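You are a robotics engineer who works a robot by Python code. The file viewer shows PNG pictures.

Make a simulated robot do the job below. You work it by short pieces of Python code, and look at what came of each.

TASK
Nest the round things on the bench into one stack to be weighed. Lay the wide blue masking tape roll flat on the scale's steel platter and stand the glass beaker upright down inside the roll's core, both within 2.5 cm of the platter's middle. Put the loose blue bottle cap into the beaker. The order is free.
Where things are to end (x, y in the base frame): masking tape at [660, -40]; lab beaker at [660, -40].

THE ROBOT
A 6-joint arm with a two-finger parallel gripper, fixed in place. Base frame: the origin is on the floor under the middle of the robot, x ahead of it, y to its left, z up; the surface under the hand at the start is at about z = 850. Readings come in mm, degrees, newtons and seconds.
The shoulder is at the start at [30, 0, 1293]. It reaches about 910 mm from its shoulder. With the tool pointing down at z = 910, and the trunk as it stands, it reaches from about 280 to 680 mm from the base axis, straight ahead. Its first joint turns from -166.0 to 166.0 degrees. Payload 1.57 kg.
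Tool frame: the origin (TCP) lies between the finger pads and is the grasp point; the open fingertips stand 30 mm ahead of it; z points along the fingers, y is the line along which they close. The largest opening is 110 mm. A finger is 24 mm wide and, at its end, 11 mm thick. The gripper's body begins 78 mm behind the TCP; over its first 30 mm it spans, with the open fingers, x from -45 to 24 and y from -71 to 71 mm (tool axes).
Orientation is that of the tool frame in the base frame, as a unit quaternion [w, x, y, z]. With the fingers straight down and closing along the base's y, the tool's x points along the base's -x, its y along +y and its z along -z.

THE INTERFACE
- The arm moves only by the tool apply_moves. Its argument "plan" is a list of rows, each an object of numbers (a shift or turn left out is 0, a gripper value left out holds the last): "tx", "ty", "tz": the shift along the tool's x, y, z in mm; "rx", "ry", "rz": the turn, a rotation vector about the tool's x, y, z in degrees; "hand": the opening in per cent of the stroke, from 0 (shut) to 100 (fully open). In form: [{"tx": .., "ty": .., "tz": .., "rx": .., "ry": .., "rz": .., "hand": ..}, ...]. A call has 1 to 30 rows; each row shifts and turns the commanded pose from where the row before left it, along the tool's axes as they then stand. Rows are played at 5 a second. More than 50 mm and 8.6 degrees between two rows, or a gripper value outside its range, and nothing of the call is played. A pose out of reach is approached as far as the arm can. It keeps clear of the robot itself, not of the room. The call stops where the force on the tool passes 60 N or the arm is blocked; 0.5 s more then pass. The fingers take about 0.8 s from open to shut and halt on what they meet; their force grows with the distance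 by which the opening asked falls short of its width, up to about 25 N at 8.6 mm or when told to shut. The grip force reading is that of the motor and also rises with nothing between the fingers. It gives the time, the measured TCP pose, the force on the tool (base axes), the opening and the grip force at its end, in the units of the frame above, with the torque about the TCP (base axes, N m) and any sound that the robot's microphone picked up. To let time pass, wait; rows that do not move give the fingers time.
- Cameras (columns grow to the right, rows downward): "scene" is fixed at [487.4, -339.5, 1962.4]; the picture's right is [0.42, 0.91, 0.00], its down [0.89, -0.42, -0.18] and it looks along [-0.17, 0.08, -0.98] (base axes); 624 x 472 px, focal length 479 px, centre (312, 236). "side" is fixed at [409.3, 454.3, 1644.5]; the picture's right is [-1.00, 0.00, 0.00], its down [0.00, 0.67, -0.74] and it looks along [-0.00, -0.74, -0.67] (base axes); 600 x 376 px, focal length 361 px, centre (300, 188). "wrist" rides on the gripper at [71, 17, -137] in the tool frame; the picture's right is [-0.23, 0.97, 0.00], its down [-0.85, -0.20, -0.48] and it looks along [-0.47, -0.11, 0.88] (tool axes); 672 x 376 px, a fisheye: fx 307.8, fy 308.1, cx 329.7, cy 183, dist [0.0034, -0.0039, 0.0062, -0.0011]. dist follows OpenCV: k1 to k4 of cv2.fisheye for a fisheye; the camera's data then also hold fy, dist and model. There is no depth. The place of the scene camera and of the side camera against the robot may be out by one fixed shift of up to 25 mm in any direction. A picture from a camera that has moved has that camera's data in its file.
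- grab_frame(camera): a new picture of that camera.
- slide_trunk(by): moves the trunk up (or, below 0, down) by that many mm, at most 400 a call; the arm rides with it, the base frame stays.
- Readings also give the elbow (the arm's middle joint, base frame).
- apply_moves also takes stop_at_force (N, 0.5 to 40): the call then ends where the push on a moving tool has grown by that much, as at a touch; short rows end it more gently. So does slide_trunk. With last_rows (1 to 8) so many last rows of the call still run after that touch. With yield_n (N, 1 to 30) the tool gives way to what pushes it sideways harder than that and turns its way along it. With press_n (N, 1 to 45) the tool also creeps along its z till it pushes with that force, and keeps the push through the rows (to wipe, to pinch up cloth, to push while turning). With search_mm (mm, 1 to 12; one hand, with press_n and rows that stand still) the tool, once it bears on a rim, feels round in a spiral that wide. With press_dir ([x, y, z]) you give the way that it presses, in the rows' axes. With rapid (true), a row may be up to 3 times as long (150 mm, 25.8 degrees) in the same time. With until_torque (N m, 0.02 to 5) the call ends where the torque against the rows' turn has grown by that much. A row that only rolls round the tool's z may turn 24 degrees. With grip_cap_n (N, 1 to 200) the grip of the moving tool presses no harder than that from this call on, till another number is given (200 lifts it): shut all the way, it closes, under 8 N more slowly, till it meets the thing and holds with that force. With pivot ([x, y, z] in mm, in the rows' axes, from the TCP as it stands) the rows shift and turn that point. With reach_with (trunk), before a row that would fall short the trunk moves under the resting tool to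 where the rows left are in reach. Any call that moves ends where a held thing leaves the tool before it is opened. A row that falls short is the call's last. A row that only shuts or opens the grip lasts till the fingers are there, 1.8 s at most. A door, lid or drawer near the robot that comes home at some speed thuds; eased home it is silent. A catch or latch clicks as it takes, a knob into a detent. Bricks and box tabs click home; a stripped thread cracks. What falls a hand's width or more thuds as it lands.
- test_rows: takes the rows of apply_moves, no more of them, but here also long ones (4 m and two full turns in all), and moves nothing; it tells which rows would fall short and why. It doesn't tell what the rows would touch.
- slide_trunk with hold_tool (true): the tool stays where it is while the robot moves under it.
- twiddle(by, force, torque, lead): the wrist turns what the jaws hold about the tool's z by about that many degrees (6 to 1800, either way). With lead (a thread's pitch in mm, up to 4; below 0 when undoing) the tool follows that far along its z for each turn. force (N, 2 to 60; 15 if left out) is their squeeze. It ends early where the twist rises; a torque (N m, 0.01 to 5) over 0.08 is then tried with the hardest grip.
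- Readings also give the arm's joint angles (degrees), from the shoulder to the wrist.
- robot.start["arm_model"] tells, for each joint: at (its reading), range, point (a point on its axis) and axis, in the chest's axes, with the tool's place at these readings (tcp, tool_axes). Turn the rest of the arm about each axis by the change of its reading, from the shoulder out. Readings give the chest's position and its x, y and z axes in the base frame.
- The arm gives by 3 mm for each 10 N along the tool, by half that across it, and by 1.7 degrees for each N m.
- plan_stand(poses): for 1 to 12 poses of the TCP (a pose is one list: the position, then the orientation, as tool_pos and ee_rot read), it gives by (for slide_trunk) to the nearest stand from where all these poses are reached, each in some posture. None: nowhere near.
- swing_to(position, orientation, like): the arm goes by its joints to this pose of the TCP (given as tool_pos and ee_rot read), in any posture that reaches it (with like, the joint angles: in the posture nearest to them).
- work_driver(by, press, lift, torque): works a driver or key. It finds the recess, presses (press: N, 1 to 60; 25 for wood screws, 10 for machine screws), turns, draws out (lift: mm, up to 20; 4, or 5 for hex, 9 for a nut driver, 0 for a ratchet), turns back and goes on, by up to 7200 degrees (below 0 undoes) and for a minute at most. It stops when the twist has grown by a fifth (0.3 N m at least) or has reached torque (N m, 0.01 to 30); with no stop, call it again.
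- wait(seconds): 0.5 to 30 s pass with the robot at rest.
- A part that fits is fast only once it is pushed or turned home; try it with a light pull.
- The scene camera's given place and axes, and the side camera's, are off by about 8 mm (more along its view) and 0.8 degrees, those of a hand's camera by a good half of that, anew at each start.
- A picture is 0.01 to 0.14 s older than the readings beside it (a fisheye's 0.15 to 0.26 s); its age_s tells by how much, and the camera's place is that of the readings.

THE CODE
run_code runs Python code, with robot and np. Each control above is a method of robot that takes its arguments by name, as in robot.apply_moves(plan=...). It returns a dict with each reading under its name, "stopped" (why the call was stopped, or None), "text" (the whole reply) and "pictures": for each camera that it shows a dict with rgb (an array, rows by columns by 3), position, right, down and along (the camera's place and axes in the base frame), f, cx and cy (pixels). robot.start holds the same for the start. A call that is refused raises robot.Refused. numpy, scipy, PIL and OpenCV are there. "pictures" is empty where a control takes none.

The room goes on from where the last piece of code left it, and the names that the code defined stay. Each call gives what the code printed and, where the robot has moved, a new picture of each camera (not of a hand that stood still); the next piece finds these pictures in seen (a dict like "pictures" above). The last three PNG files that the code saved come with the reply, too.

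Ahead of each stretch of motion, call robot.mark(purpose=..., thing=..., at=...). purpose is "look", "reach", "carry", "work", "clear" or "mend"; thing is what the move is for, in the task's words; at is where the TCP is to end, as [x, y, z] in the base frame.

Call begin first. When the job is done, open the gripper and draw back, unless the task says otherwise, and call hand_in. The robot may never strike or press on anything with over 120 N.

Request:
begin()

```text
The code runs in /workdir/runs/start0.
time: 0.0
tool_pos: [15.6, -536.8, 1213.7]
ee_rot: [0.0, 0.0, 1.0, 0.0]
force: [-0.3, -0.6, 0.0]
ft_torque: [0.01, -0.01, 0.0]
grip_width: 110.1
gripper_force: 0.1
joint angles: [91.6, 36.0, 0.0, 77.5, -22.2, 78.6, -113.9]
elbow: [22.5, -231.3, 1550.4]
trunk travel left (down, up): [-287.0, 303.0]
chest position: [0.0, -0.0, 1293.4]
chest axes: [[1.0, 0.0002, 0.0], [-0.0002, 1.0, 0.0], [0.0, 0.0, 1.0]]
at 0 s; pictures: scene, wrist, side
```

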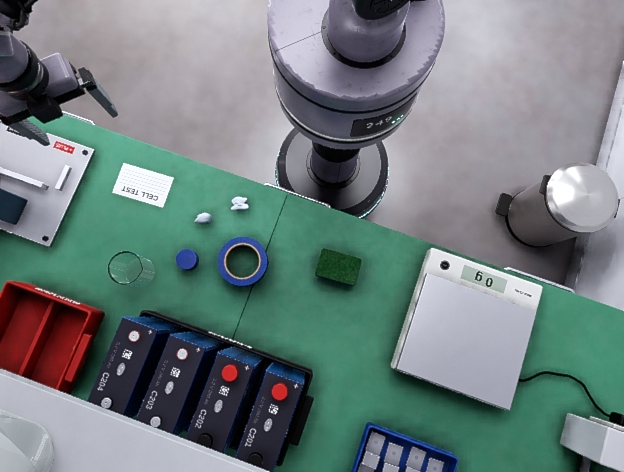

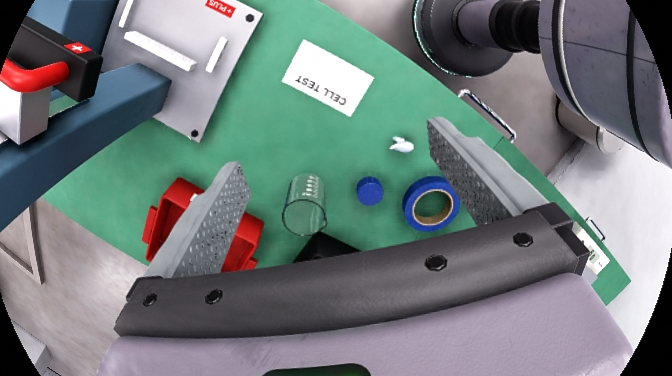

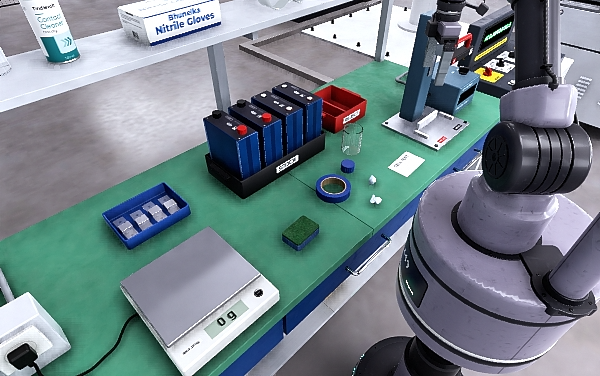

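```python
import numpy as np, cv2
from PIL import Image
S=robot.start
print(S.keys())
print(S['text'])
print(S['arm_model'])
for k,p in S['pictures'].items():
    print(k,{a:b for a,b in p.items() if a!='rgb'})
    im=Image.fromarray(p['rgb'].astype(np.uint8)); im.resize((im.width*2+im.width//2,im.height*2+im.height//2),Image.LANCZOS).save(k+'.png')
```

```text
dict_keys(['stopped', 'text', 'time', 'tool_pos', 'ee_rot', 'force', 'ft_torque', 'grip_width', 'gripper_force', 'joint angles', 'elbow', 'trunk travel left (down, up)', 'chest position', 'chest axes', 'pictures', 'arm_model'])
time: 0.0
tool_pos: [15.6, -536.8, 1213.7]
ee_rot: [0.0, 0.0, 1.0, 0.0]
force: [-0.3, -0.6, 0.0]
ft_torque: [0.01, -0.01, 0.0]
grip_width: 110.1
gripper_force: 0.1
joint angles: [91.6, 36.0, 0.0, 77.5, -22.2, 78.6, -113.9]
elbow: [22.5, -231.3, 1550.4]
trunk travel left (down, up): [-287.0, 303.0]
chest position: [0.0, -0.0, 1293.4]
chest axes: [[1.0, 0.0002, 0.0], [-0.0002, 1.0, 0.0], [0.0, 0.0, 1.0]]
{'at': [91.61, 36.0, 0.0, 77.46, -22.21, 78.59, -113.92], 'range': [[-164.0, 164.0], [-84.0, 118.0], [0.0, 0.0], [2.0, 147.0], [-164.0, 164.0], [-164.0, 164.0], [-172.0, 172.0]], 'point': [[30.0, 0.0, -161.9], [30.0, 0.0, 0.0], [28.3, -60.5, 83.3], [23.5, -231.2, 256.2], [20.5, -338.7, 249.3], [14.9, -536.2, 163.5], [15.0, -536.2, 93.5]], 'axis': [[0.0, 0.0, -1.0], [0.9996, -0.0281, 0.0], [0.0, 0.0, 0.0], [0.9996, -0.0281, 0.0], [-0.0258, -0.9169, -0.3982], [0.7921, -0.3509, -0.4994], [0.0008, -0.0004, -1.0]], 'slides': [False, False, False, False, False, False, False], 'tcp': [15.1, -536.3, -79.5], 'tool_axes': [[-1.0, -0.0006, -0.0008], [-0.0006, 1.0, -0.0004], [0.0008, -0.0004, -1.0]]}
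scene {'position': array([ 487.4, -339.5, 1962.4]), 'right': array([0.4229, 0.9062, 0.    ]), 'down': array([ 0.8908, -0.4158, -0.1833]), 'along': array([-0.1661,  0.0775, -0.9831]), 'f': 478.7, 'cx': 312.0, 'cy': 236.0, 'age_s': 0.11}
wrist {'position': array([ -55.8, -520.4, 1350.7]), 'right': array([ 2.267e-01,  9.739e-01, -5.000e-04]), 'down': array([ 0.8548, -0.1987,  0.4794]), 'along': array([ 0.4668, -0.1092, -0.8776]), 'f': 307.8, 'cx': 329.7, 'cy': 183.0, 'fy': 308.1, 'dist': array([ 0.0034, -0.0039,  0.0062, -0.0011]), 'model': 'fisheye', 'age_s': 0.173}
side {'position': array([ 409.3,  454.3, 1644.5]), 'right': array([-1.    ,  0.0032,  0.    ]), 'down': array([ 0.0021,  0.6707, -0.7417]), 'along': array([-0.0023, -0.7417, -0.6707]), 'f': 360.6, 'cx': 300.0, 'cy': 188.0, 'age_s': 0.081}
at 0 s; pictures: scene.png, wrist.png, side.png
```

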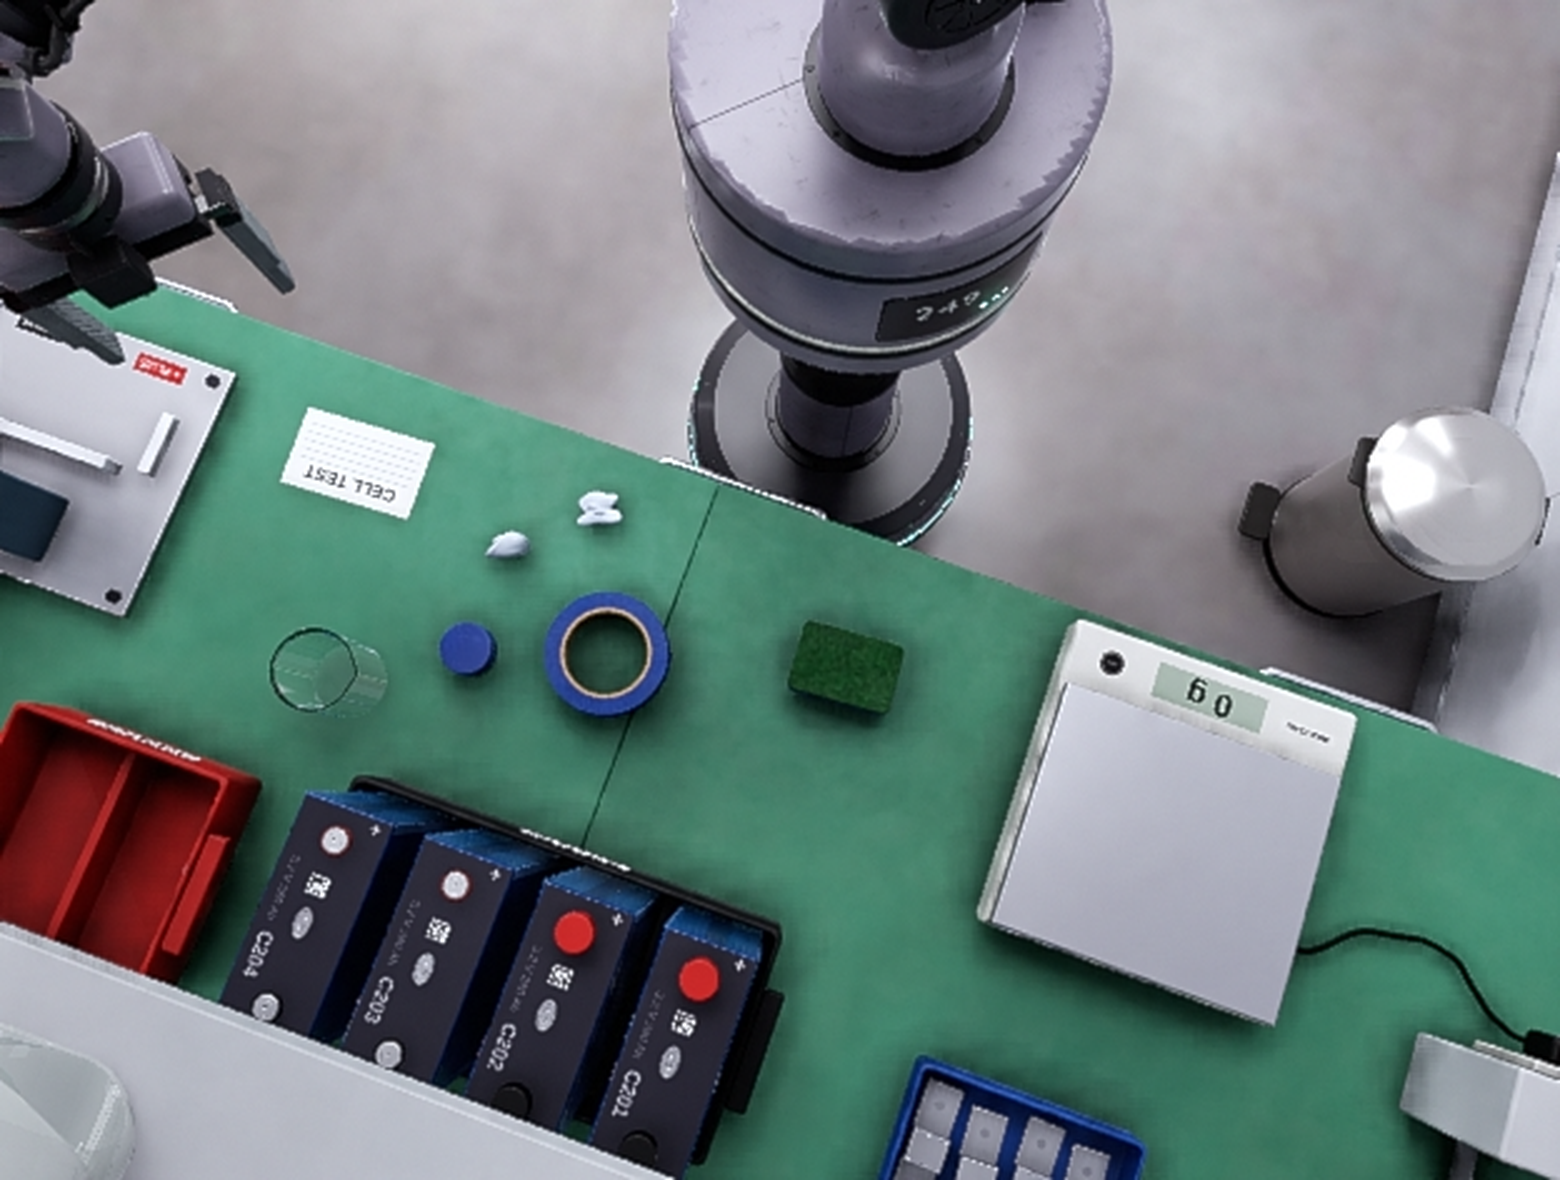

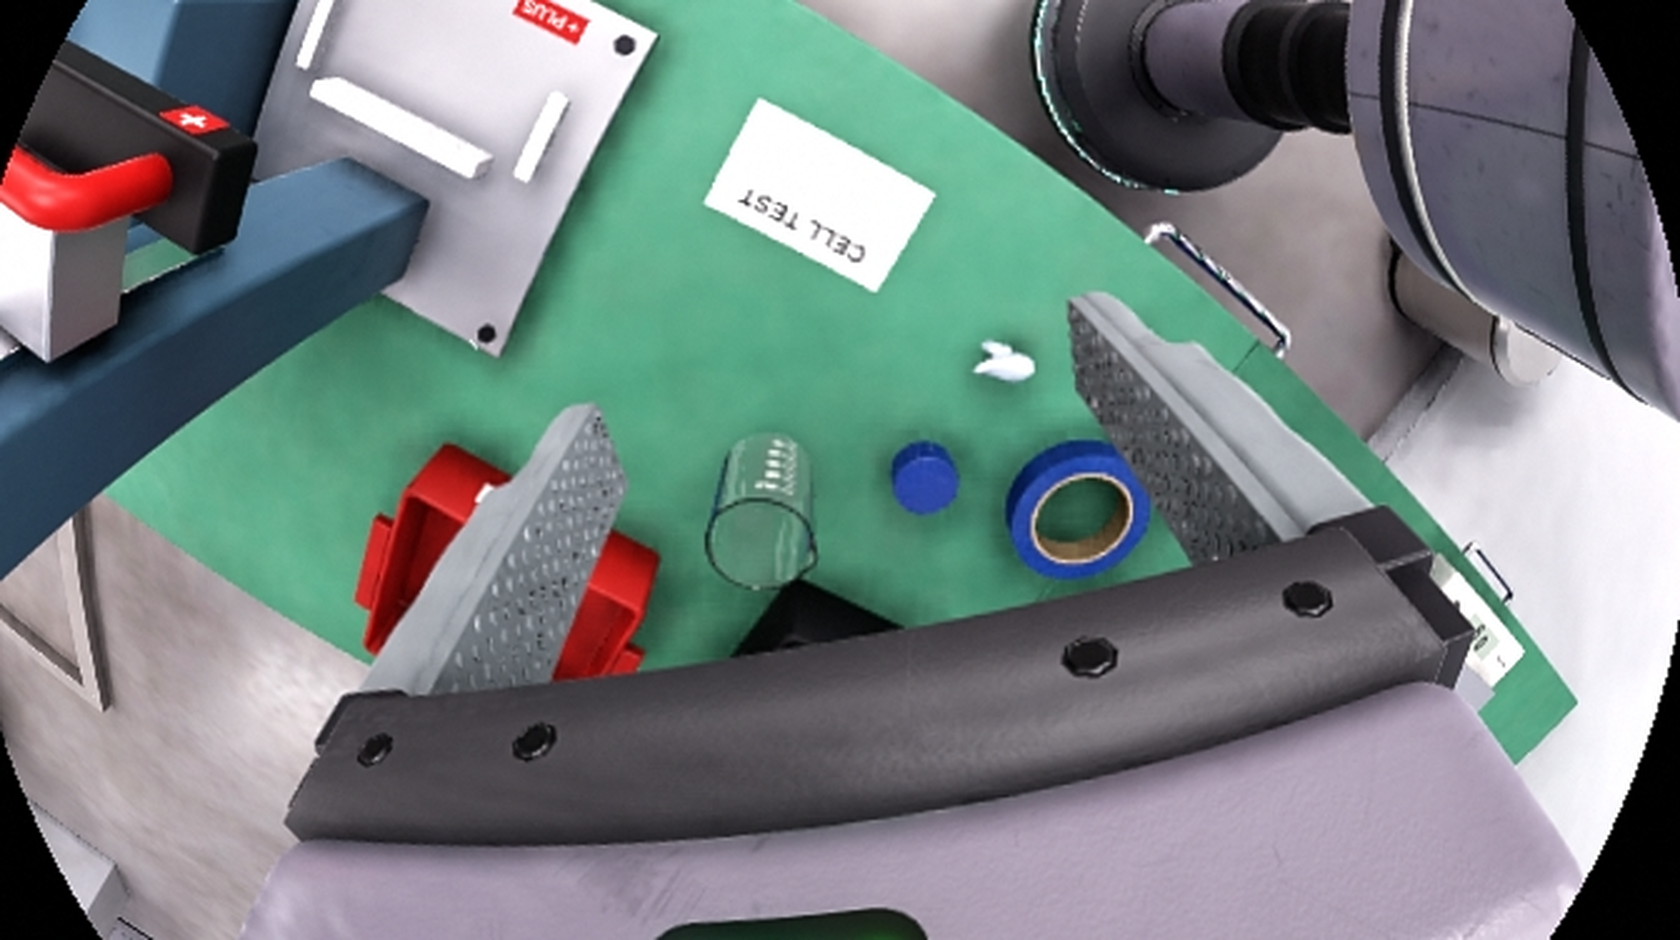

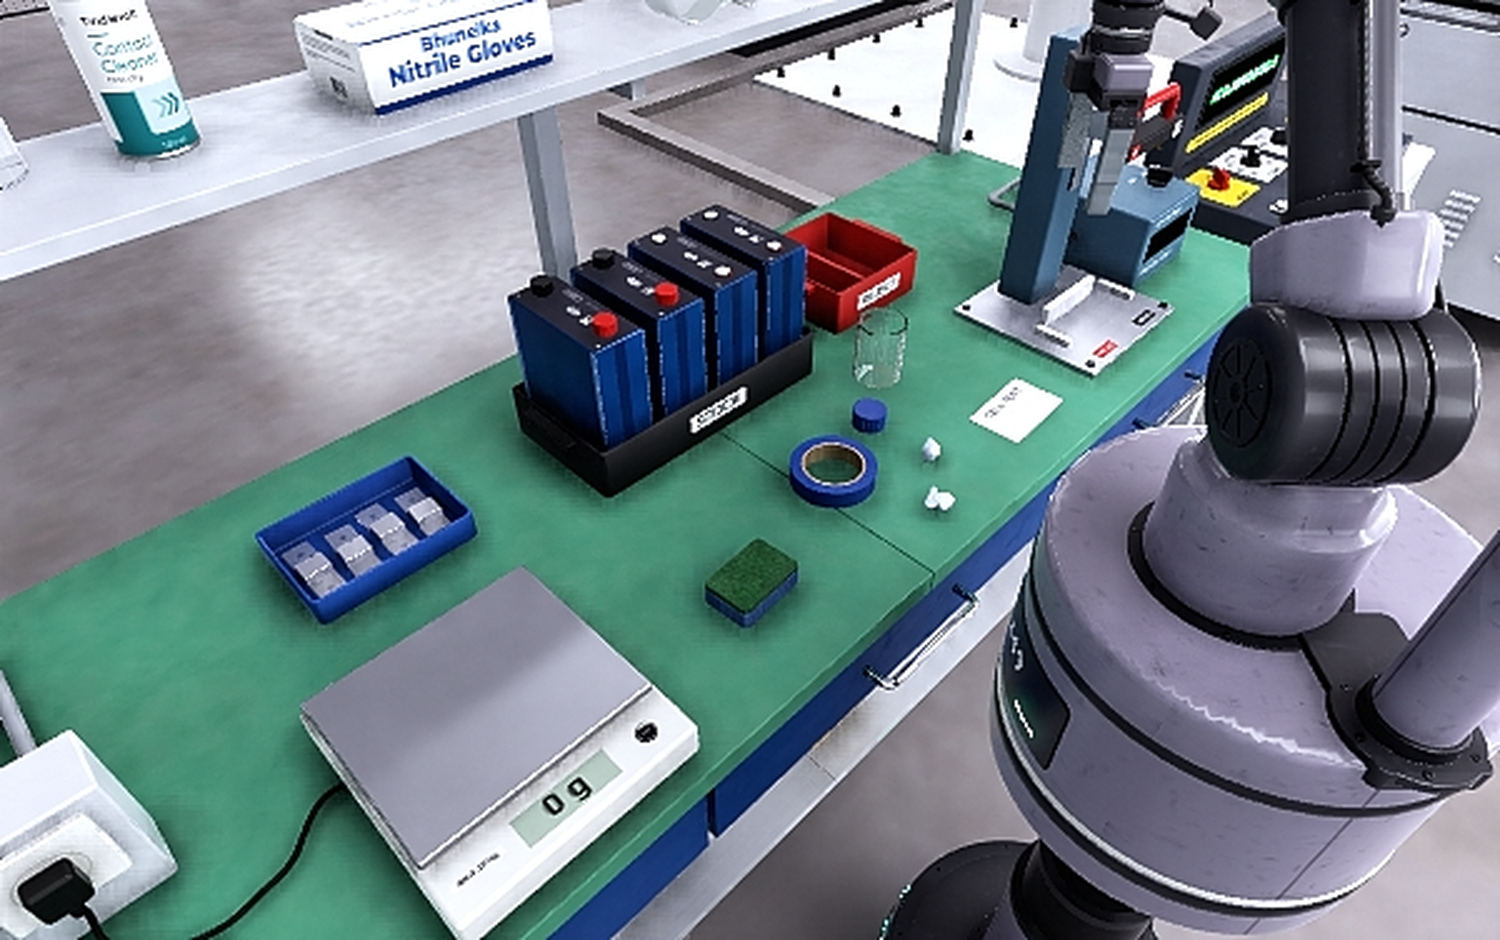

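```python
from scipy.spatial.transform import Rotation as R
from scipy.optimize import least_squares
from PIL import ImageDraw
def camR(p):
    M=np.array([p['right'],p['down'],p['along']],float)
    U,_,Vt=np.linalg.svd(M); return U@Vt
def proj(p,X):
    X=np.atleast_2d(np.array(X,float)); c=(X-p['position'])@camR(p).T
    if p.get('model')=='fisheye':
        r=np.hypot(c[:,0],c[:,1]); th=np.arctan2(r,c[:,2]); k=p['dist']
        td=th*(1+k[0]*th**2+k[1]*th**4+k[2]*th**6+k[3]*th**8)
        s=td/np.maximum(r,1e-9)
        return np.c_[p['cx']+p['f']*c[:,0]*s,p['cy']+p['fy']*c[:,1]*s]
    return np.c_[p['cx']+p['f']*c[:,0]/c[:,2],p['cy']+p['f']*c[:,1]/c[:,2]]
def ray(p,u,v):
    if p.get('model')=='fisheye':
        x=(u-p['cx'])/p['f'];y=(v-p['cy'])/p['fy'];td=np.hypot(x,y);k=p['dist'];th=td
        for i in range(20): th=td/(1+k[0]*th**2+k[1]*th**4+k[2]*th**6+k[3]*th**8)
        d=np.array([x/td*np.sin(th),y/td*np.sin(th),np.cos(th)])
    else:
        d=np.array([(u-p['cx'])/p['f'],(v-p['cy'])/p['f'],1])
    d=camR(p).T@d; return d/np.linalg.norm(d)
def onz(p,u,v,z):
    d=ray(p,u,v); return p['position']+d*(z-p['position'][2])/d[2]
def tri(obs):
    A=np.zeros((3,3));b=np.zeros(3)
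    for p,u,v in obs:
        d=ray(p,u,v);M=np.eye(3)-np.outer(d,d);A+=M;b+=M@p['position']
    X=np.linalg.solve(A,b)
    return X,[np.round(proj(p,X)[0]-[u,v],1) for p,u,v in obs]
def avg(cam,n=6):
    ps=[robot.grab_frame(camera=cam)['pictures'][cam] for i in range(n)]
    p=dict(ps[-1]); p['rgb']=np.mean([q['rgb'].astype(float) for q in ps],0).round().astype(np.uint8); return p
def crop(p,x0,y0,x1,y1,s,name=None,curves=(),grid=10):
    im=Image.fromarray(np.asarray(p['rgb']).astype(np.uint8)).crop((x0,y0,x1,y1)).resize(((x1-x0)*s,(y1-y0)*s),Image.BICUBIC)
    d=ImageDraw.Draw(im)
    if grid:
        for x in range((x0//grid+1)*grid,x1,grid):
            d.line([((x-x0)*s,0),((x-x0)*s,8)],fill='yellow'); d.text(((x-x0)*s+2,8),str(x),fill='yellow')
        for y in range((y0//grid+1)*grid,y1,grid):
            d.line([(0,(y-y0)*s),(8,(y-y0)*s)],fill='yellow'); d.text((10,(y-y0)*s-5),str(y),fill='yellow')
    for c in curves:
        uv=(proj(p,c)-[x0,y0])*s
        for a in uv: d.ellipse([a[0]-1,a[1]-1,a[0]+1,a[1]+1],fill='red')
    if name: im.save(name)
    return im
def circ(c,r,n=60):
    t=np.linspace(0,2*np.pi,n,endpoint=False); return np.c_[c[0]+r*np.cos(t),c[1]+r*np.sin(t),np.full(n,c[2])]
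P0={c:avg(c) for c in ['scene','side','wrist']}
crop(P0['scene'],100,190,280,300,8,'a.png')
crop(P0['side'],300,110,400,215,10,'b.png')
crop(P0['wrist'],270,125,470,245,8,'c.png')
```

```text
at 0 s; pictures: a.png, b.png, c.png
```

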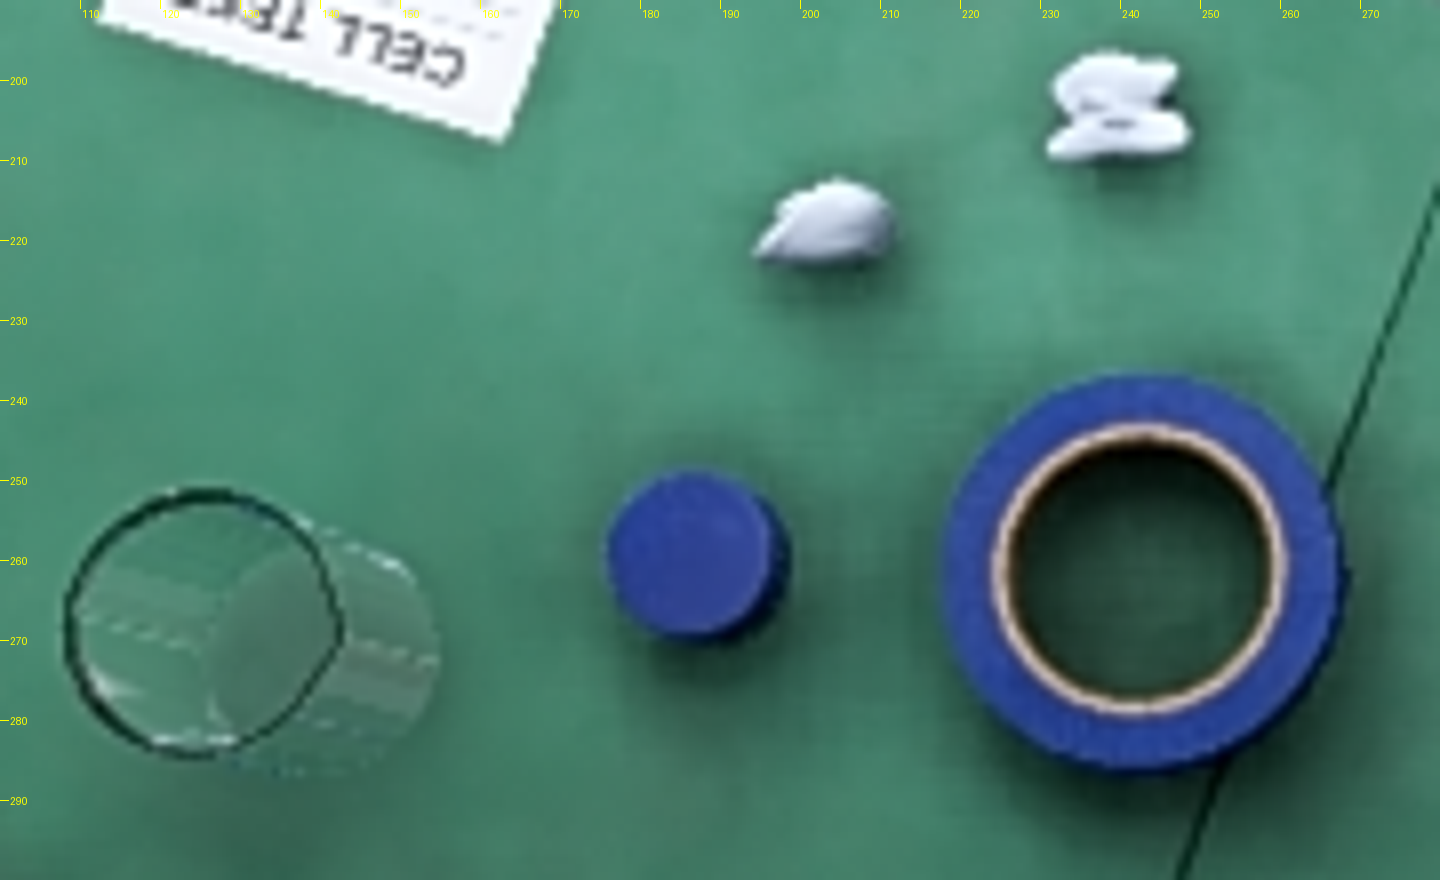

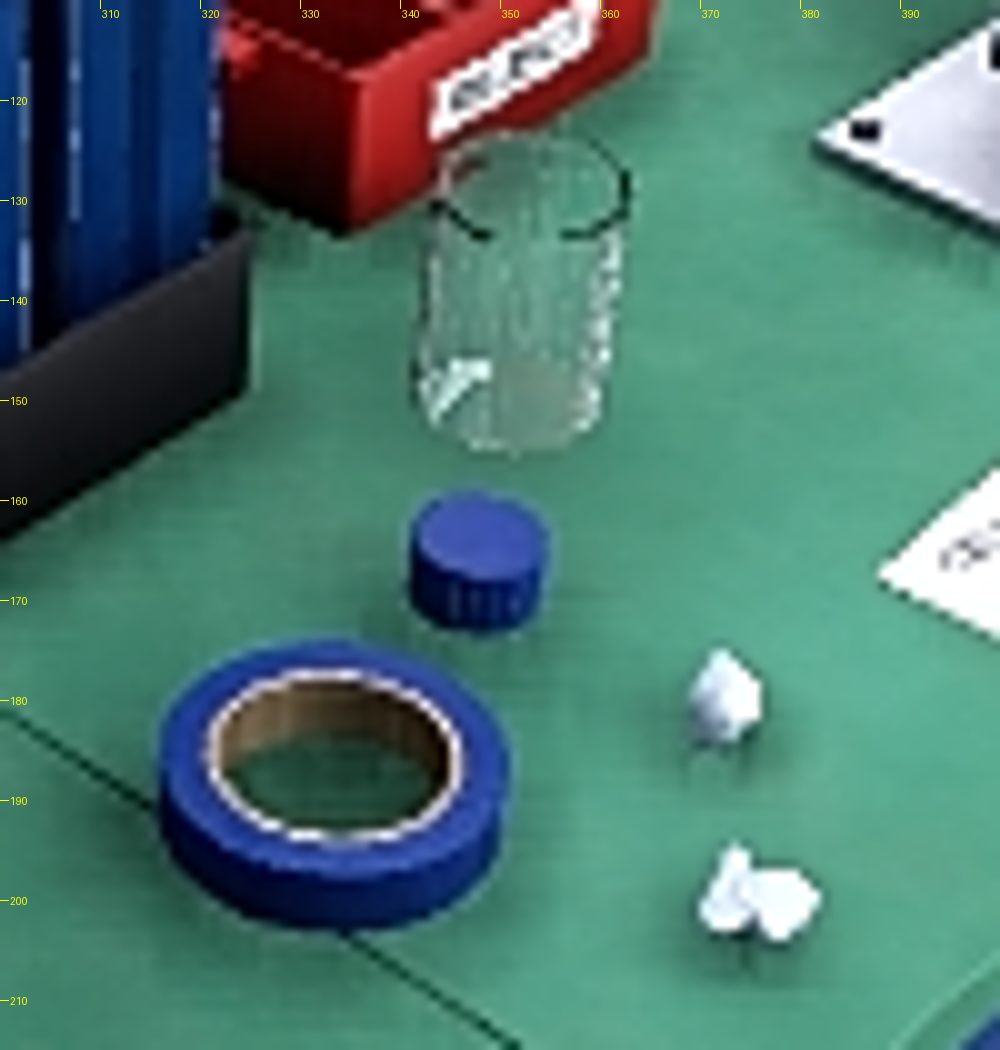

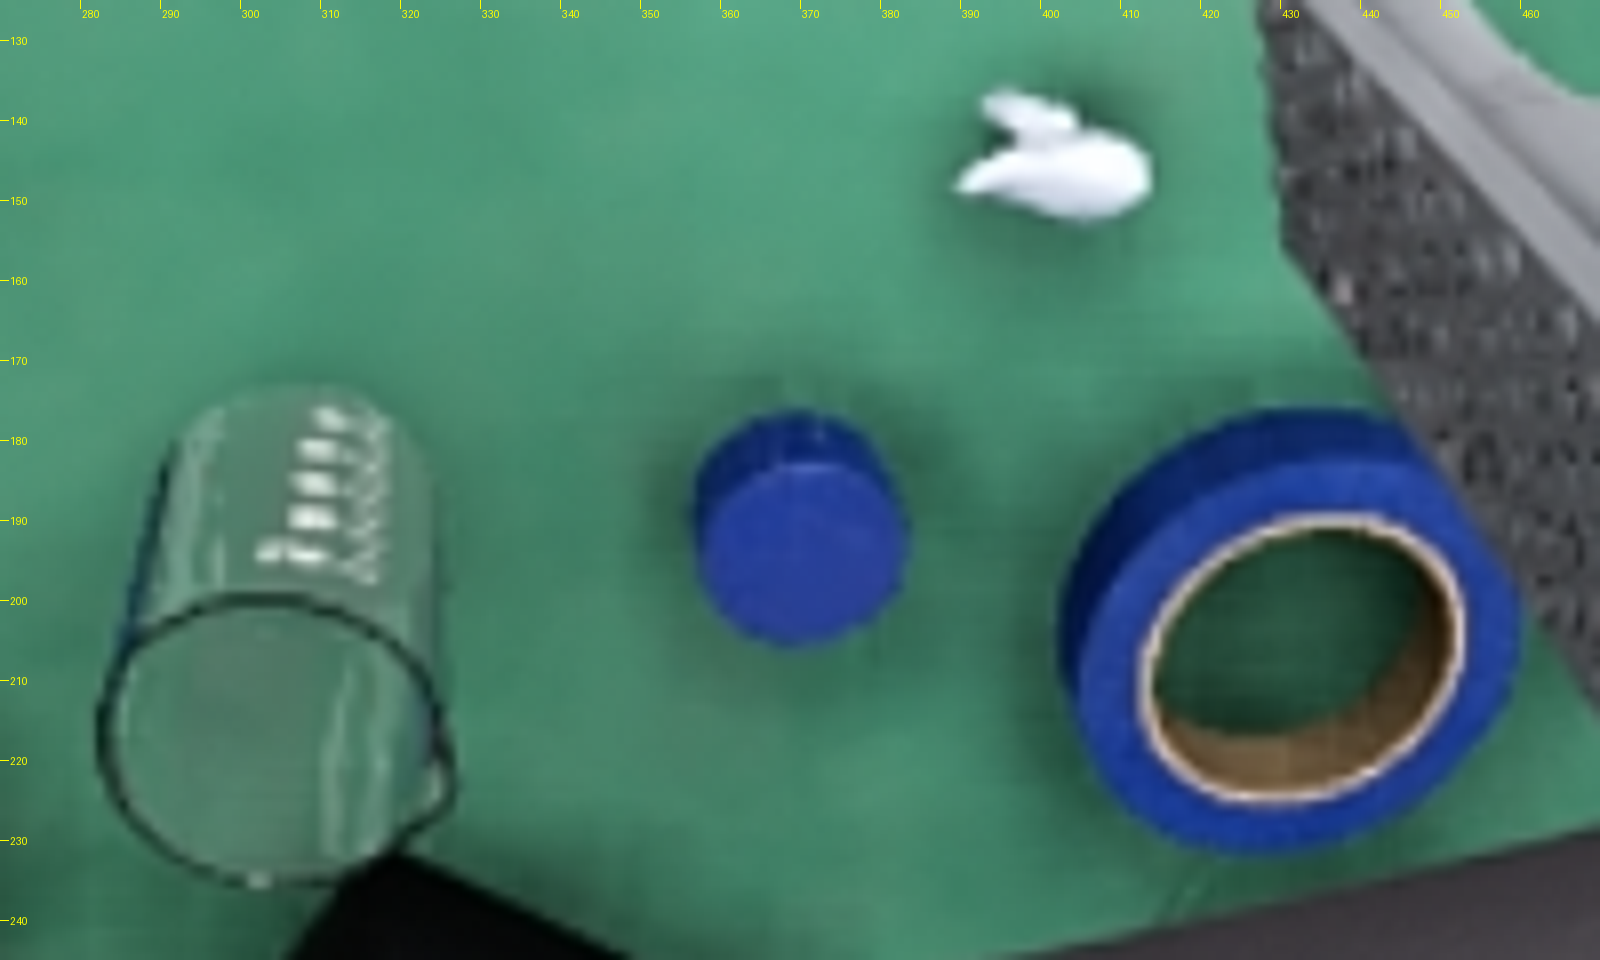

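```python
sc,sd,w0=P0['scene'],P0['side'],P0['wrist']
def A(x,y): return (100+x/8,190+y/8)
def B(x,y): return (300+x/10,110+y/10)
def C(x,y): return (270+x/8,125+y/8)
pts={'tape':(A(1140,570),B(335,756),C(1302,657)),'cap':(A(688,553),B(479,537),C(803,555)),'beakrim':(A(200,624),B(535,186),C(272,740)),'beakbot':(A(325,660),B(510,398),C(300,490)),
 'card1':((409/2.5,519/2.5),(970/2.5,418/2.5),(877/2.5,292/2.5)),'card2':((435/2.5,443/2.5),(1017/2.5,443/2.5),(935/2.5,194/2.5)),'card3':((309/2.5,407/2.5),(1062/2.5,401/2.5),(758/2.5,98/2.5)),'card4':((280/2.5,483/2.5),(1016/2.5,379/2.5),(705/2.5,203/2.5))}
for k,(a,b,c) in pts.items():
    print(k,tri([(sc,*a),(sd,*b),(w0,*c)]))
    print('   sc+sd',tri([(sc,*a),(sd,*b)])[0].round(1),'sc+w',tri([(sc,*a),(w0,*c)])[0].round(1),'sd+w',tri([(sd,*b),(w0,*c)])[0].round(1))
    if k.startswith('card'): print('   z850',onz(sc,*a,850).round(1),onz(sd,*b,850).round(1),onz(w0,*c,850).round(1))
crop(sc,380,235,560,420,6,'a.png')
crop(sd,110,215,290,376,7,'b.png')
```

```text
tape (array([ 293.54036866, -410.29386519,  876.73588493]), [array([ 5.6, -0.9]), array([ 1.7, -0.9]), array([-5.3,  1.8])])
   sc+sd [ 292.4 -423.5  862.1] sc+w [ 288.3 -411.9  886.9] sd+w [ 296.5 -401.2  877.1]
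cap (array([ 236.20184029, -524.31006517,  876.75465894]), [array([ 6.3, -0.4]), array([ 1.5, -1.1]), array([-5.9,  1.5])])
   sc+sd [ 232.8 -540.3  860.9] sc+w [ 231.5 -524.3  888.9] sd+w [ 239.5 -515.   876.5]
beakrim (array([ 213.60925844, -637.3998643 ,  944.1646871 ]), [array([ 6.6, -0.9]), array([ 0.7, -0.7]), array([-6.7,  1.7])])
   sc+sd [ 209.4 -654.4  931.3] sc+w [ 211.4 -636.4  950.4] sd+w [ 215.2 -627.4  945.2]
beakbot (array([ 211.85368878, -637.74180295,  848.76255677]), [array([ 5.7, -1.1]), array([ 1. , -0.1]), array([-6.1,  2.8])])
   sc+sd [ 209.5 -653.5  837.9] sc+w [ 209.2 -636.8  852.6] sd+w [ 212.9 -627.7  851. ]
card1 (array([  93.98984483, -530.14083135,  855.99600946]), [array([ 5.8, -0.4]), array([ 1.4, -1. ]), array([-6.3,  1.8])])
   sc+sd [  88.6 -545.6  840.7] sc+w [  91.8 -529.7  871. ] sd+w [  96.8 -521.2  856.2]
   z850 [  86.9 -544.   850. ] [  97.4 -532.1  850. ] [  95.  -519.3  850. ]
card2 (array([  36.75760766, -479.60288694,  854.99747008]), [array([6.1, 0.6]), array([ 2.2, -1.5]), array([-6.4,  1.7])])
   sc+sd [  30.1 -494.7  838.1] sc+w [  35.2 -480.3  878.6] sd+w [  40.9 -470.9  853.4]
   z850 [  27.1 -493.1  850. ] [  43.5 -477.9  850. ] [  37.  -468.4  850. ]
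card3 (array([ -49.57585606, -576.43884003,  850.96610533]), [array([6.6, 0.7]), array([ 1.8, -1.2]), array([-7.1,  1.8])])
   sc+sd [ -58.5 -593.8  834.6] sc+w [ -46.9 -573.2  878.7] sd+w [ -45.3 -566.9  851. ]
   z850 [ -58.6 -590.6  850. ] [ -41.8 -570.6  850. ] [ -49.5 -564.9  850. ]
card4 (array([   8.08122202, -628.08291633,  850.88083229]), [array([ 6.8, -0.2]), array([ 1. , -0.9]), array([-7.4,  1.6])])
   sc+sd [-5.000e-01 -6.472e+02  8.343e+02] sc+w [   8.6 -625.1  868.2] sd+w [  11.4 -616.8  853.3]
   z850 [   1.3 -643.2  850. ] [  12.5 -623.7  850. ] [   8.7 -615.6  850. ]
at 0 s; pictures: a.png, b.png
```

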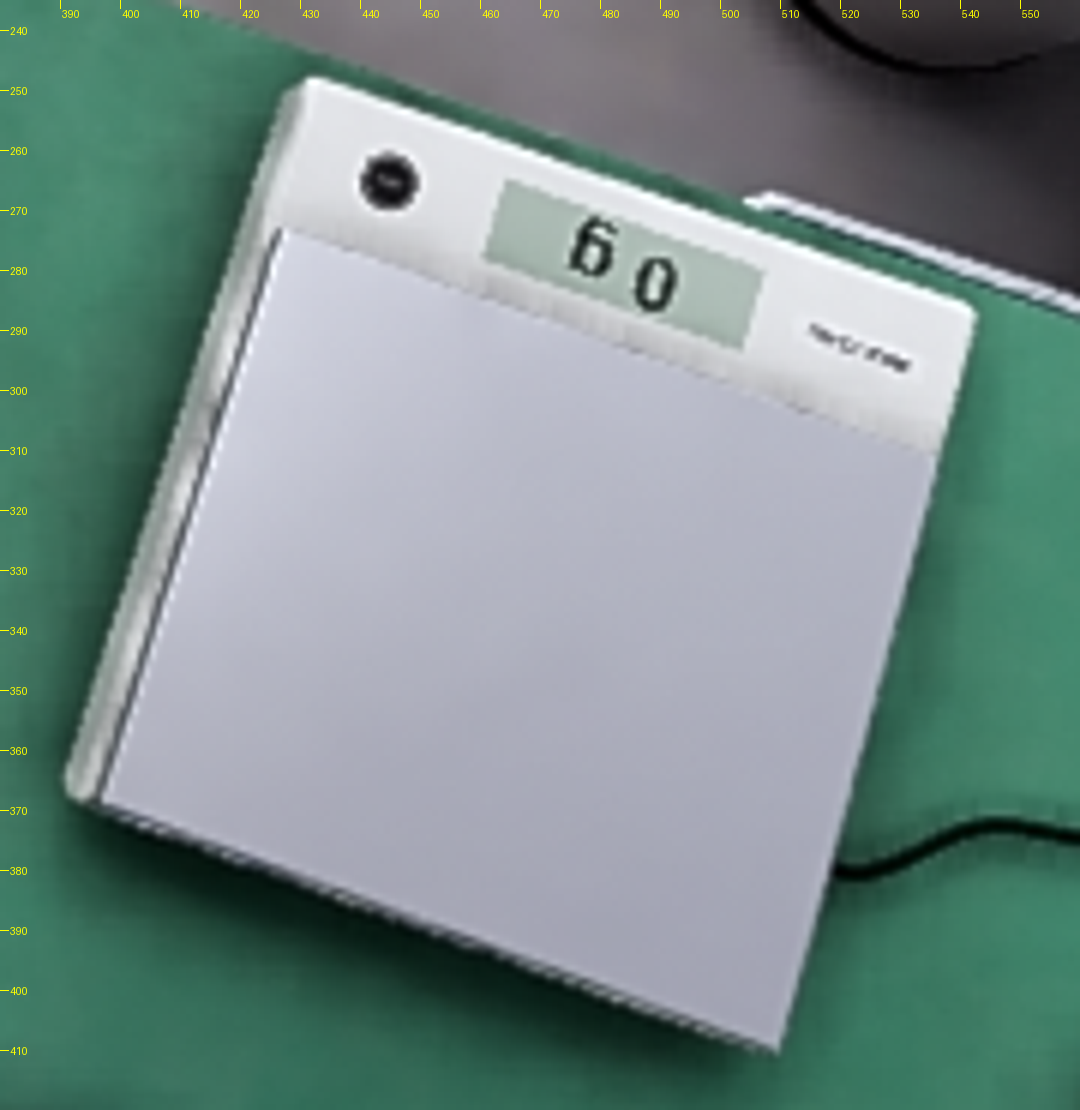

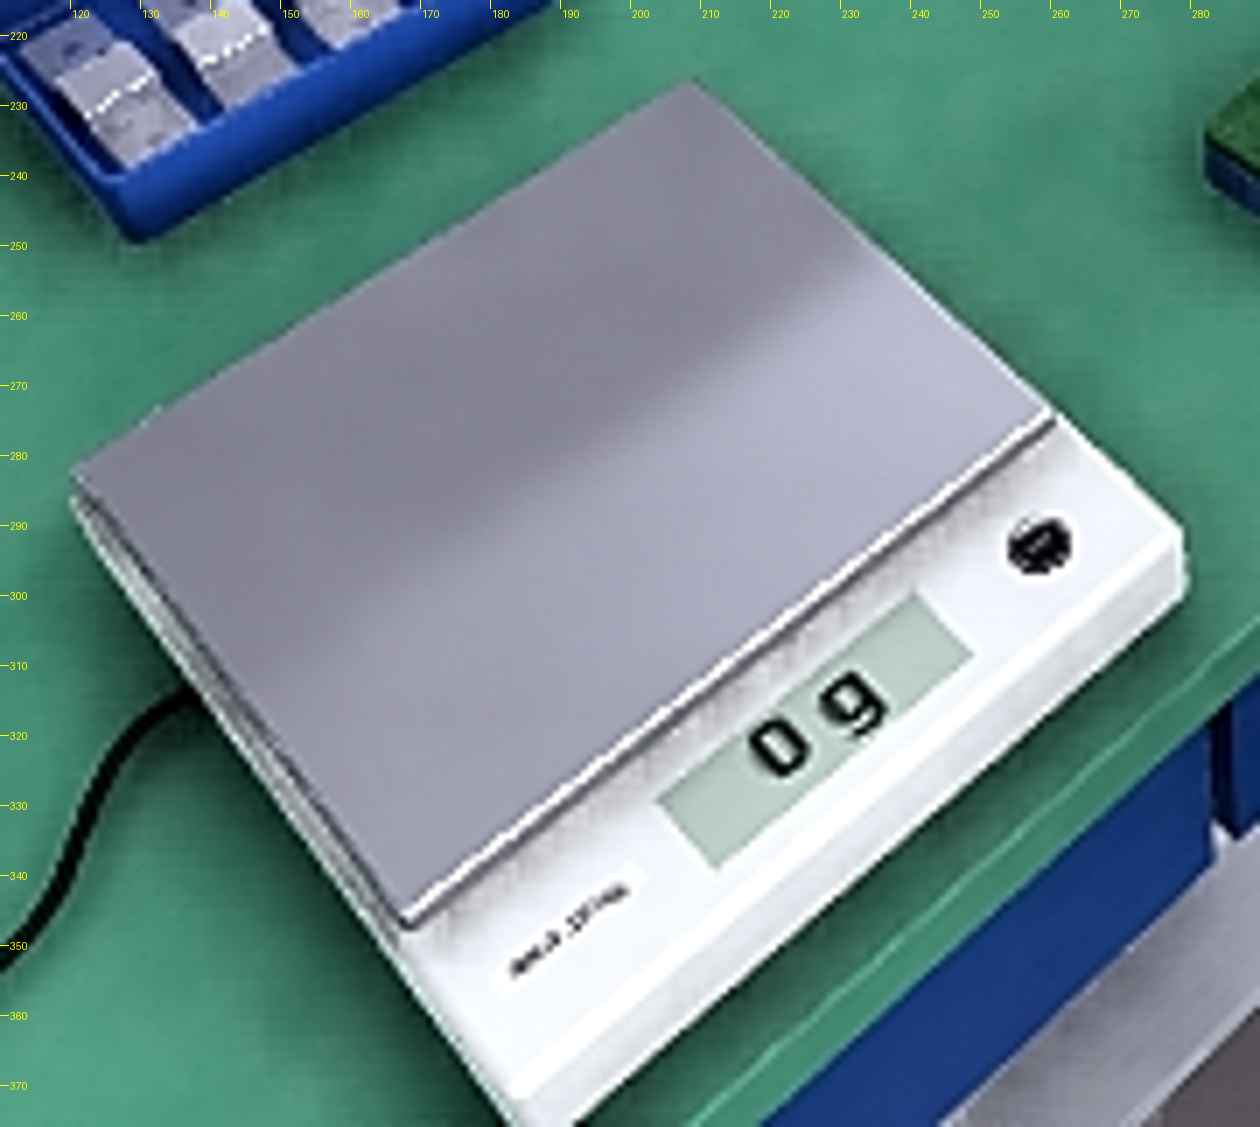

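```python
def A2(x,y): return (380+x/6,235+y/6)
def B2(x,y): return (110+x/7,215+y/7)
q=lambda x,y:(x/2.5,y/2.5)
obs={k:[('scene',sc,a),('side',sd,b),('wrist',w0,c)] for k,(a,b,c) in pts.items() if k!='beakbot'}
for k,a,b in [('pl1',A2(283,229),B2(1052,409)),('pl2',A2(936,455),B2(406,915)),('pl3',A2(780,1047),B2(73,473)),('pl4',A2(102,798),B2(692,78)),('btn',A2(389,181),B2(1040,542)),
  ('d1',A2(505,179),B2(976,654)),('d2',A2(766,269),B2(717,870)),('d3',A2(745,352),B2(655,802)),('d4',A2(481,260),B2(915,591)),('seam',q(717,490),q(931,577))]:
    obs[k]=[('scene',sc,a),('side',sd,b)]
obs['bolt1']=[('scene',sc,q(113,596)),('side',sd,B(865,130)),('wrist',w0,q(487,333))]
obs['bolt2']=[('scene',sc,q(212,381)),('side',sd,q(1091,364)),('wrist',w0,q(624,45))]
zk={'card1':850.5,'card2':850.5,'card3':850.5,'card4':850.5,'seam':850}
def corr(p,c):
    M=camR(p); p2=dict(p); p2['position']=p['position']+M.T@c[:3]
    M2=R.from_rotvec(np.radians(c[3:6])).as_matrix().T@M
    p2['right'],p2['down'],p2['along']=M2; return p2
def BA(obs,zk,verbose=True,zs=1.5):
    ks=list(obs); X0=[tri([(p,*uv) for _,p,uv in obs[k]])[0] for k in ks]
    idx={'scene':0,'side':6,'wrist':12}
    def f(x):
        r=[]
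        for n,(st,sr) in {'scene':(13,.6),'side':(13,.6),'wrist':(3,.35)}.items():
            c=x[idx[n]:idx[n]+6]; r+=list(c[:3]/st)+list(c[3:]/sr)
        r.append(x[18]/3)
        for i,k in enumerate(ks):
            X=x[19+3*i:22+3*i]
            for n,p,uv in obs[k]: r+=list((proj(corr(p,x[idx[n]:idx[n]+6]),X)[0]-uv)/0.5)
            if k in zk: r.append((X[2]-zk[k]-x[18])/0.5)
        return np.array(r)
    s=least_squares(f,np.r_[np.zeros(19),np.ravel(X0)],loss='soft_l1',f_scale=2)
    cov=np.linalg.inv(s.jac.T@s.jac); sg=np.sqrt(np.diag(cov))
    cc={n:s.x[i:i+6] for n,i in idx.items()}; XX={k:s.x[19+3*i:22+3*i] for i,k in enumerate(ks)}
    if verbose:
        for n in cc: print(n,cc[n].round(2),sg[idx[n]:idx[n]+6].round(2))
        print('dz',s.x[18].round(1),sg[18].round(1))
        for i,k in enumerate(ks): print(k,XX[k].round(1),sg[19+3*i:22+3*i].round(1),[float(np.linalg.norm(proj(corr(p,cc[n]),XX[k])[0]-uv).round(1)) for n,p,uv in obs[k]])
    return cc,XX
np.set_printoptions(suppress=True,linewidth=160)
cc,XX=BA(obs,zk)
print('platter',np.mean([XX['pl%d'%i] for i in range(1,5)],0))
scc,sdc,wc=corr(sc,cc['scene']),corr(sd,cc['side']),corr(w0,cc['wrist'])
def dist(p,a,b,z): return np.linalg.norm(onz(p,*a,z)-onz(p,*b,z))
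print('tape OD',dist(scc,A(942,570),A(1337,570),XX['tape'][2]),'ID',dist(scc,A(1009,570),A(1271,570),XX['tape'][2]))
print('cap',dist(scc,A(606,553),A(771,553),XX['cap'][2]))
print('beaker rim',dist(scc,A(205,488),A(195,760),XX['beakrim'][2]),'bot',dist(scc,A(208,660),A(440,660),850),dist(wc,C(163,490),C(435,490),850))
```

```text
scene [ 8.94 -6.81  3.83 -0.14  0.74  0.  ] [7.35 7.86 6.81 0.39 0.35 0.28]
side [ 0.49 -6.29 -5.79 -0.56  0.19 -0.24] [7.39 7.7  8.15 0.37 0.31 0.36]
wrist [-0.52  0.05  0.56 -0.05  0.04  0.08] [2.93 2.83 2.7  0.33 0.31 0.27]
dz 0.2 2.8
tape [ 295.  -399.4  874.8] [4.5 4.2 3.4] [0.3, 0.4, 0.3]
cap [ 237.1 -513.5  875.3] [4.4 4.2 3.2] [0.1, 0.1, 0.1]
beakrim [ 214.3 -626.5  942.5] [4.3 4.1 3. ] [0.3, 0.5, 0.0]
card1 [  95.  -519.4  850.8] [4.1 4.1 2.8] [0.3, 0.9, 0.2]
card2 [  37.4 -468.6  850.8] [4.  4.  2.8] [0.7, 0.7, 0.1]
card3 [ -48.6 -564.6  850.6] [4.1 4.1 2.8] [0.2, 0.6, 0.2]
card4 [   9.4 -615.8  850.6] [4.1 4.2 2.8] [0.5, 0.3, 0.2]
pl1 [498.3 -41.4 917.7] [5.5 5.2 5. ] [0.1, 0.1]
pl2 [670.8 133.1 921.4] [6.6 6.3 6.1] [0.4, 0.4]
pl3 [824.1 -16.8 916.8] [7.2 6.2 6.3] [0.2, 0.3]
pl4 [ 649.2 -192.3  916. ] [6.  5.2 5.3] [0.0, 0.0]
btn [499.3   4.6 909.5] [5.6 5.4 5.2] [0.1, 0.1]
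d1 [516.7  44.2 908.6] [5.7 5.6 5.3] [0.0, 0.0]
d2 [586.6 114.9 910.4] [6.1 6.1 5.8] [0.0, 0.0]
d3 [609.7  93.4 909.3] [6.2 6.  5.8] [0.2, 0.2]
d4 [539.1  21.9 908.5] [5.8 5.6 5.3] [0.1, 0.1]
seam [ 191.3 -240.4  849.9] [4.5 4.5 2.8] [0.7, 1.9]
bolt1 [  51.7 -791.9  861.9] [4.3 4.9 3.8] [0.2, 0.2, 0.2]
bolt2 [-105.2 -635.3  864.2] [4.2 4.3 4. ] [0.2, 0.2, 0.1]
platter [660.6181417  -29.34361868 917.98235175]
tape OD 112.30562496295308 ID 74.49155654241781
cap 46.788535120564916
beaker rim 72.58991563571229 bot 66.81890154150912 63.75182848082073
at 0 s; pictures: none, as the robot has not moved
```

```python
for n,a,b in [('batt corner C204 front-left',q(306,793),q(807,247)),('batt C201 front-right',q(762,957),q(595,351)),('red term C201',q(698,979),q(604,319)),('term C204',q(335,840),q(775,244))]:
    print(n,tri([(scc,*a),(sdc,*b)]))
print('spout',onz(scc,*A(343,632),942),onz(wc,*C(455,790),942))
# shelf front edge: intersect planes
def plane(p,a,b):
    n=np.cross(ray(p,*a),ray(p,*b)); n/=np.linalg.norm(n); return n,n@p['position']
n1,d1=plane(scc,q(0,922),q(680,1178)); n2,d2=plane(sdc,q(0,255),q(900,3))
for x in (300,500,700,900): print('shelf',np.linalg.solve([n1,n2,[1,0,0]],[d1,d2,x]))
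def Rq(qq): return R.from_quat([qq[1],qq[2],qq[3],qq[0]])
def toq(r): x,y,z,w=r.as_quat(); return [w,x,y,z]
R0=Rq([0,0,1,0])
def yaw(a): return R.from_euler('z',a,degrees=True)*R0
cmd={'p':np.array(S['tool_pos'],float),'r':Rq(S['ee_rot']),'h':100.}
for nm,p,a in [('tape',[295,-352,885],0),('tape place',[660,7,950],0),('cap',[237,-513,897],40),('beaker',[214,-627,930],40),('beaker place',[660,-40,995],40)]:
    r=robot.plan_stand(poses=[list(map(float,p))+toq(yaw(a))]); print(nm,r['text'])
```

```text
batt corner C204 front-left (array([ 327.76629695, -630.18734036, 1057.25437678]), [array([-0.3, -0.5]), array([-0.3,  0.1])])
batt C201 front-right (array([ 576.70465455, -373.73007287, 1069.20844737]), [array([-0.2, -0.4]), array([-0.3, -0. ])])
red term C201 (array([ 570.32029088, -420.12644994, 1080.87445693]), [array([-0.1, -0.1]), array([-0.1, -0. ])])
term C204 (array([ 370.41732723, -619.98035127, 1067.18985298]), [array([-0.2, -0.3]), array([-0.2,  0. ])])
spout [ 232.93823702 -593.01177011  942.        ] [ 235.14377115 -593.35109285  942.        ]
shelf [ 300.         -789.15506932 1290.35457975]
shelf [ 500.         -581.72908291 1301.71632445]
shelf [ 700.         -374.30309651 1313.07806915]
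shelf [ 900.         -166.8771101  1324.43981386]
tape by: 0.0
tape place by: -100.0
cap by: -100.0
beaker by: None
beaker place by: None
at 0 s; pictures: scene, wrist, side
```

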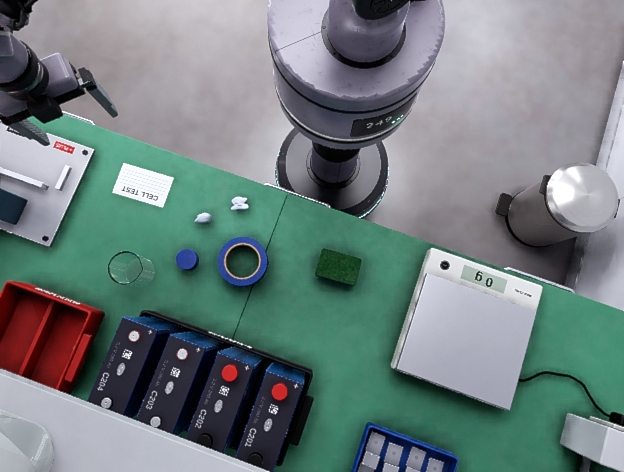

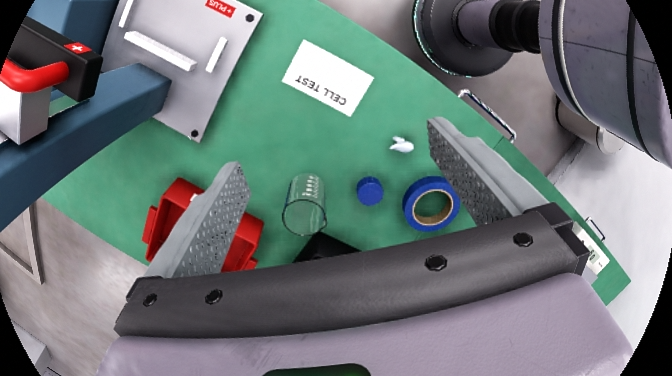

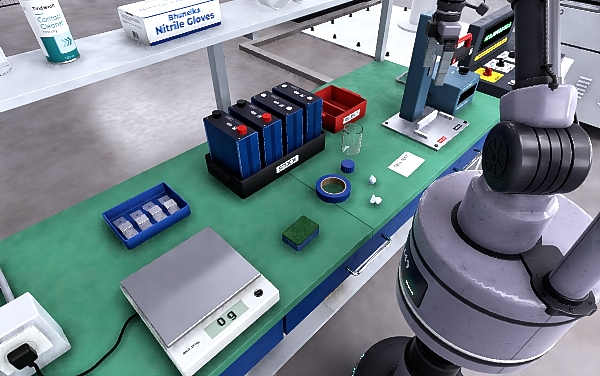

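```python
AM=S['arm_model']
def fk(j,chest=(0,0,1293.4),allp=False):
    Rm=np.eye(3);t=np.zeros(3);ps=[]
    for i in range(7):
        ax=np.array(AM['axis'][i]);pt=np.array(AM['point'][i])
        ps.append(Rm@pt+t+chest)
        if np.linalg.norm(ax)<.5: continue
        Ri=R.from_rotvec(ax/np.linalg.norm(ax)*np.radians(j[i]-AM['at'][i])).as_matrix()
        t=Rm@(pt-Ri@pt)+t; Rm=Rm@Ri
    p=Rm@np.array(AM['tcp'])+t+chest; r=R.from_matrix(Rm@np.array(AM['tool_axes']).T)
    return (p,r,ps) if allp else (p,r)
def ik(p,r,j0=None,chest=(0,0,1293.4)):
    j0=np.array(AM['at'] if j0 is None else j0,float); I=[0,1,3,4,5,6]
    def f(x):
        j=j0.copy();j[I]=x;pp,rr=fk(j,chest); return np.r_[pp-p,(rr*r.inv()).as_rotvec()*500]
    s=least_squares(f,j0[I]); j=j0.copy();j[I]=s.x; return j.round(1),round(float(np.linalg.norm(s.fun)),1)
def row(p0,r0,p1,r1,h=None):
    d=r0.inv().apply(np.array(p1,float)-p0); rv=np.degrees((r0.inv()*r1).as_rotvec())
    o=dict(tx=float(d[0]),ty=float(d[1]),tz=float(d[2]),rx=float(rv[0]),ry=float(rv[1]),rz=float(rv[2]))
    if h is not None:o['hand']=float(h)
    return o
def testp(wps):
    p,r=cmd['p'],cmd['r'];rows=[]
    for p1,r1 in wps: rows.append(row(p,r,p1,r1));p,r=np.array(p1,float),r1
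    return robot.test_rows(plan=rows)['text']
for nm,p,a in [('tape',[295,-352,885],0),('tape place',[660,7,950],0),('cap',[237,-513,897],40),('beaker',[214,-627,930],40),('beaker',[214,-627,930],-70),('beaker up',[214,-627,1040],40),('beaker place',[660,-35,995],40),('beaker place',[660,-35,995],0),('above',[660,-35,1060],0)]:
    print(nm,a,[ik(np.array(p,float),yaw(a),chest=(0,0,1293.4+dz)) for dz in (0,-100)])
    print('    ',testp([([300,-380,1100],yaw(a/2)),(p,yaw(a))]))
```

```text
tape 0 [(array([ 53. ,  61.8,   0. , 102.5,  -4.6,  18.1, -57.6]), 0.0), (array([ 53. ,  47. ,   0. , 108.5,  -7.2,  28.4, -60.2]), 0.0)]
     every row is in reach
tape place 0 [(array([ -0.6,  77.5,   0. ,  44.8, -18.5,  67.6, -17.9]), 0.0), (array([ -0.6,  66.3,   0. ,  49.5, -21.3,  75.8, -20.6]), 0.0)]
     every row is in reach
cap 40 [(array([  68. ,   70.5,    0. ,   73. ,  -11. ,   42.3, -119. ]), 0.0), (array([  68. ,   57.7,    0. ,   79.1,  -13.2,   50.3, -121.2]), 0.0)]
     every row is in reach
beaker 40 [(array([  73.6,   94.4,    0. ,   12.6,  -25.3,   86.7, -138.9]), 0.3), (array([  73.6,   76. ,    0. ,   32.9,  -24.4,   84.4, -138. ]), 0.0)]
     every row is in reach
beaker -70 [(array([ 73.6,  94.4,   0. ,  12.6, -25.3,  86.7, -28.9]), 0.4), (array([ 73.6,  76. ,   0. ,  32.8, -24.4,  84.4, -28.1]), 0.0)]
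     every row is in reach
beaker up 40 [(array([  73.6,   75. ,    0. ,   33.1,  -24.8,   85.4, -138.4]), 0.0), (array([  73.6,   69.7,    0. ,   26. ,  -31.5,  101.6, -145.2]), 0.0)]
     every row is in reach
beaker place 40 [(array([  3.2,  72.2,   0. ,  47.6, -19.6,  70.8, -62.7]), 0.0), (array([  3.2,  62.9,   0. ,  48.1, -23.4,  81.7, -66.6]), 0.0)]
     every row is in reach
beaker place 0 [(array([  3.2,  72.2,   0. ,  47.6, -19.6,  70.8, -22.8]), 0.0), (array([  3.2,  62.9,   0. ,  48.1, -23.4,  81.8, -26.6]), 0.0)]
     every row is in reach
above 0 [(array([  3.2,  65.7,   0. ,  48.9, -21.8,  77.2, -25. ]), 0.0), (array([  3.2,  59.4,   0. ,  43.3, -27.5,  92.4, -30.7]), 0.0)]
     every row is in reach
at 0 s; pictures: scene, wrist, side
```

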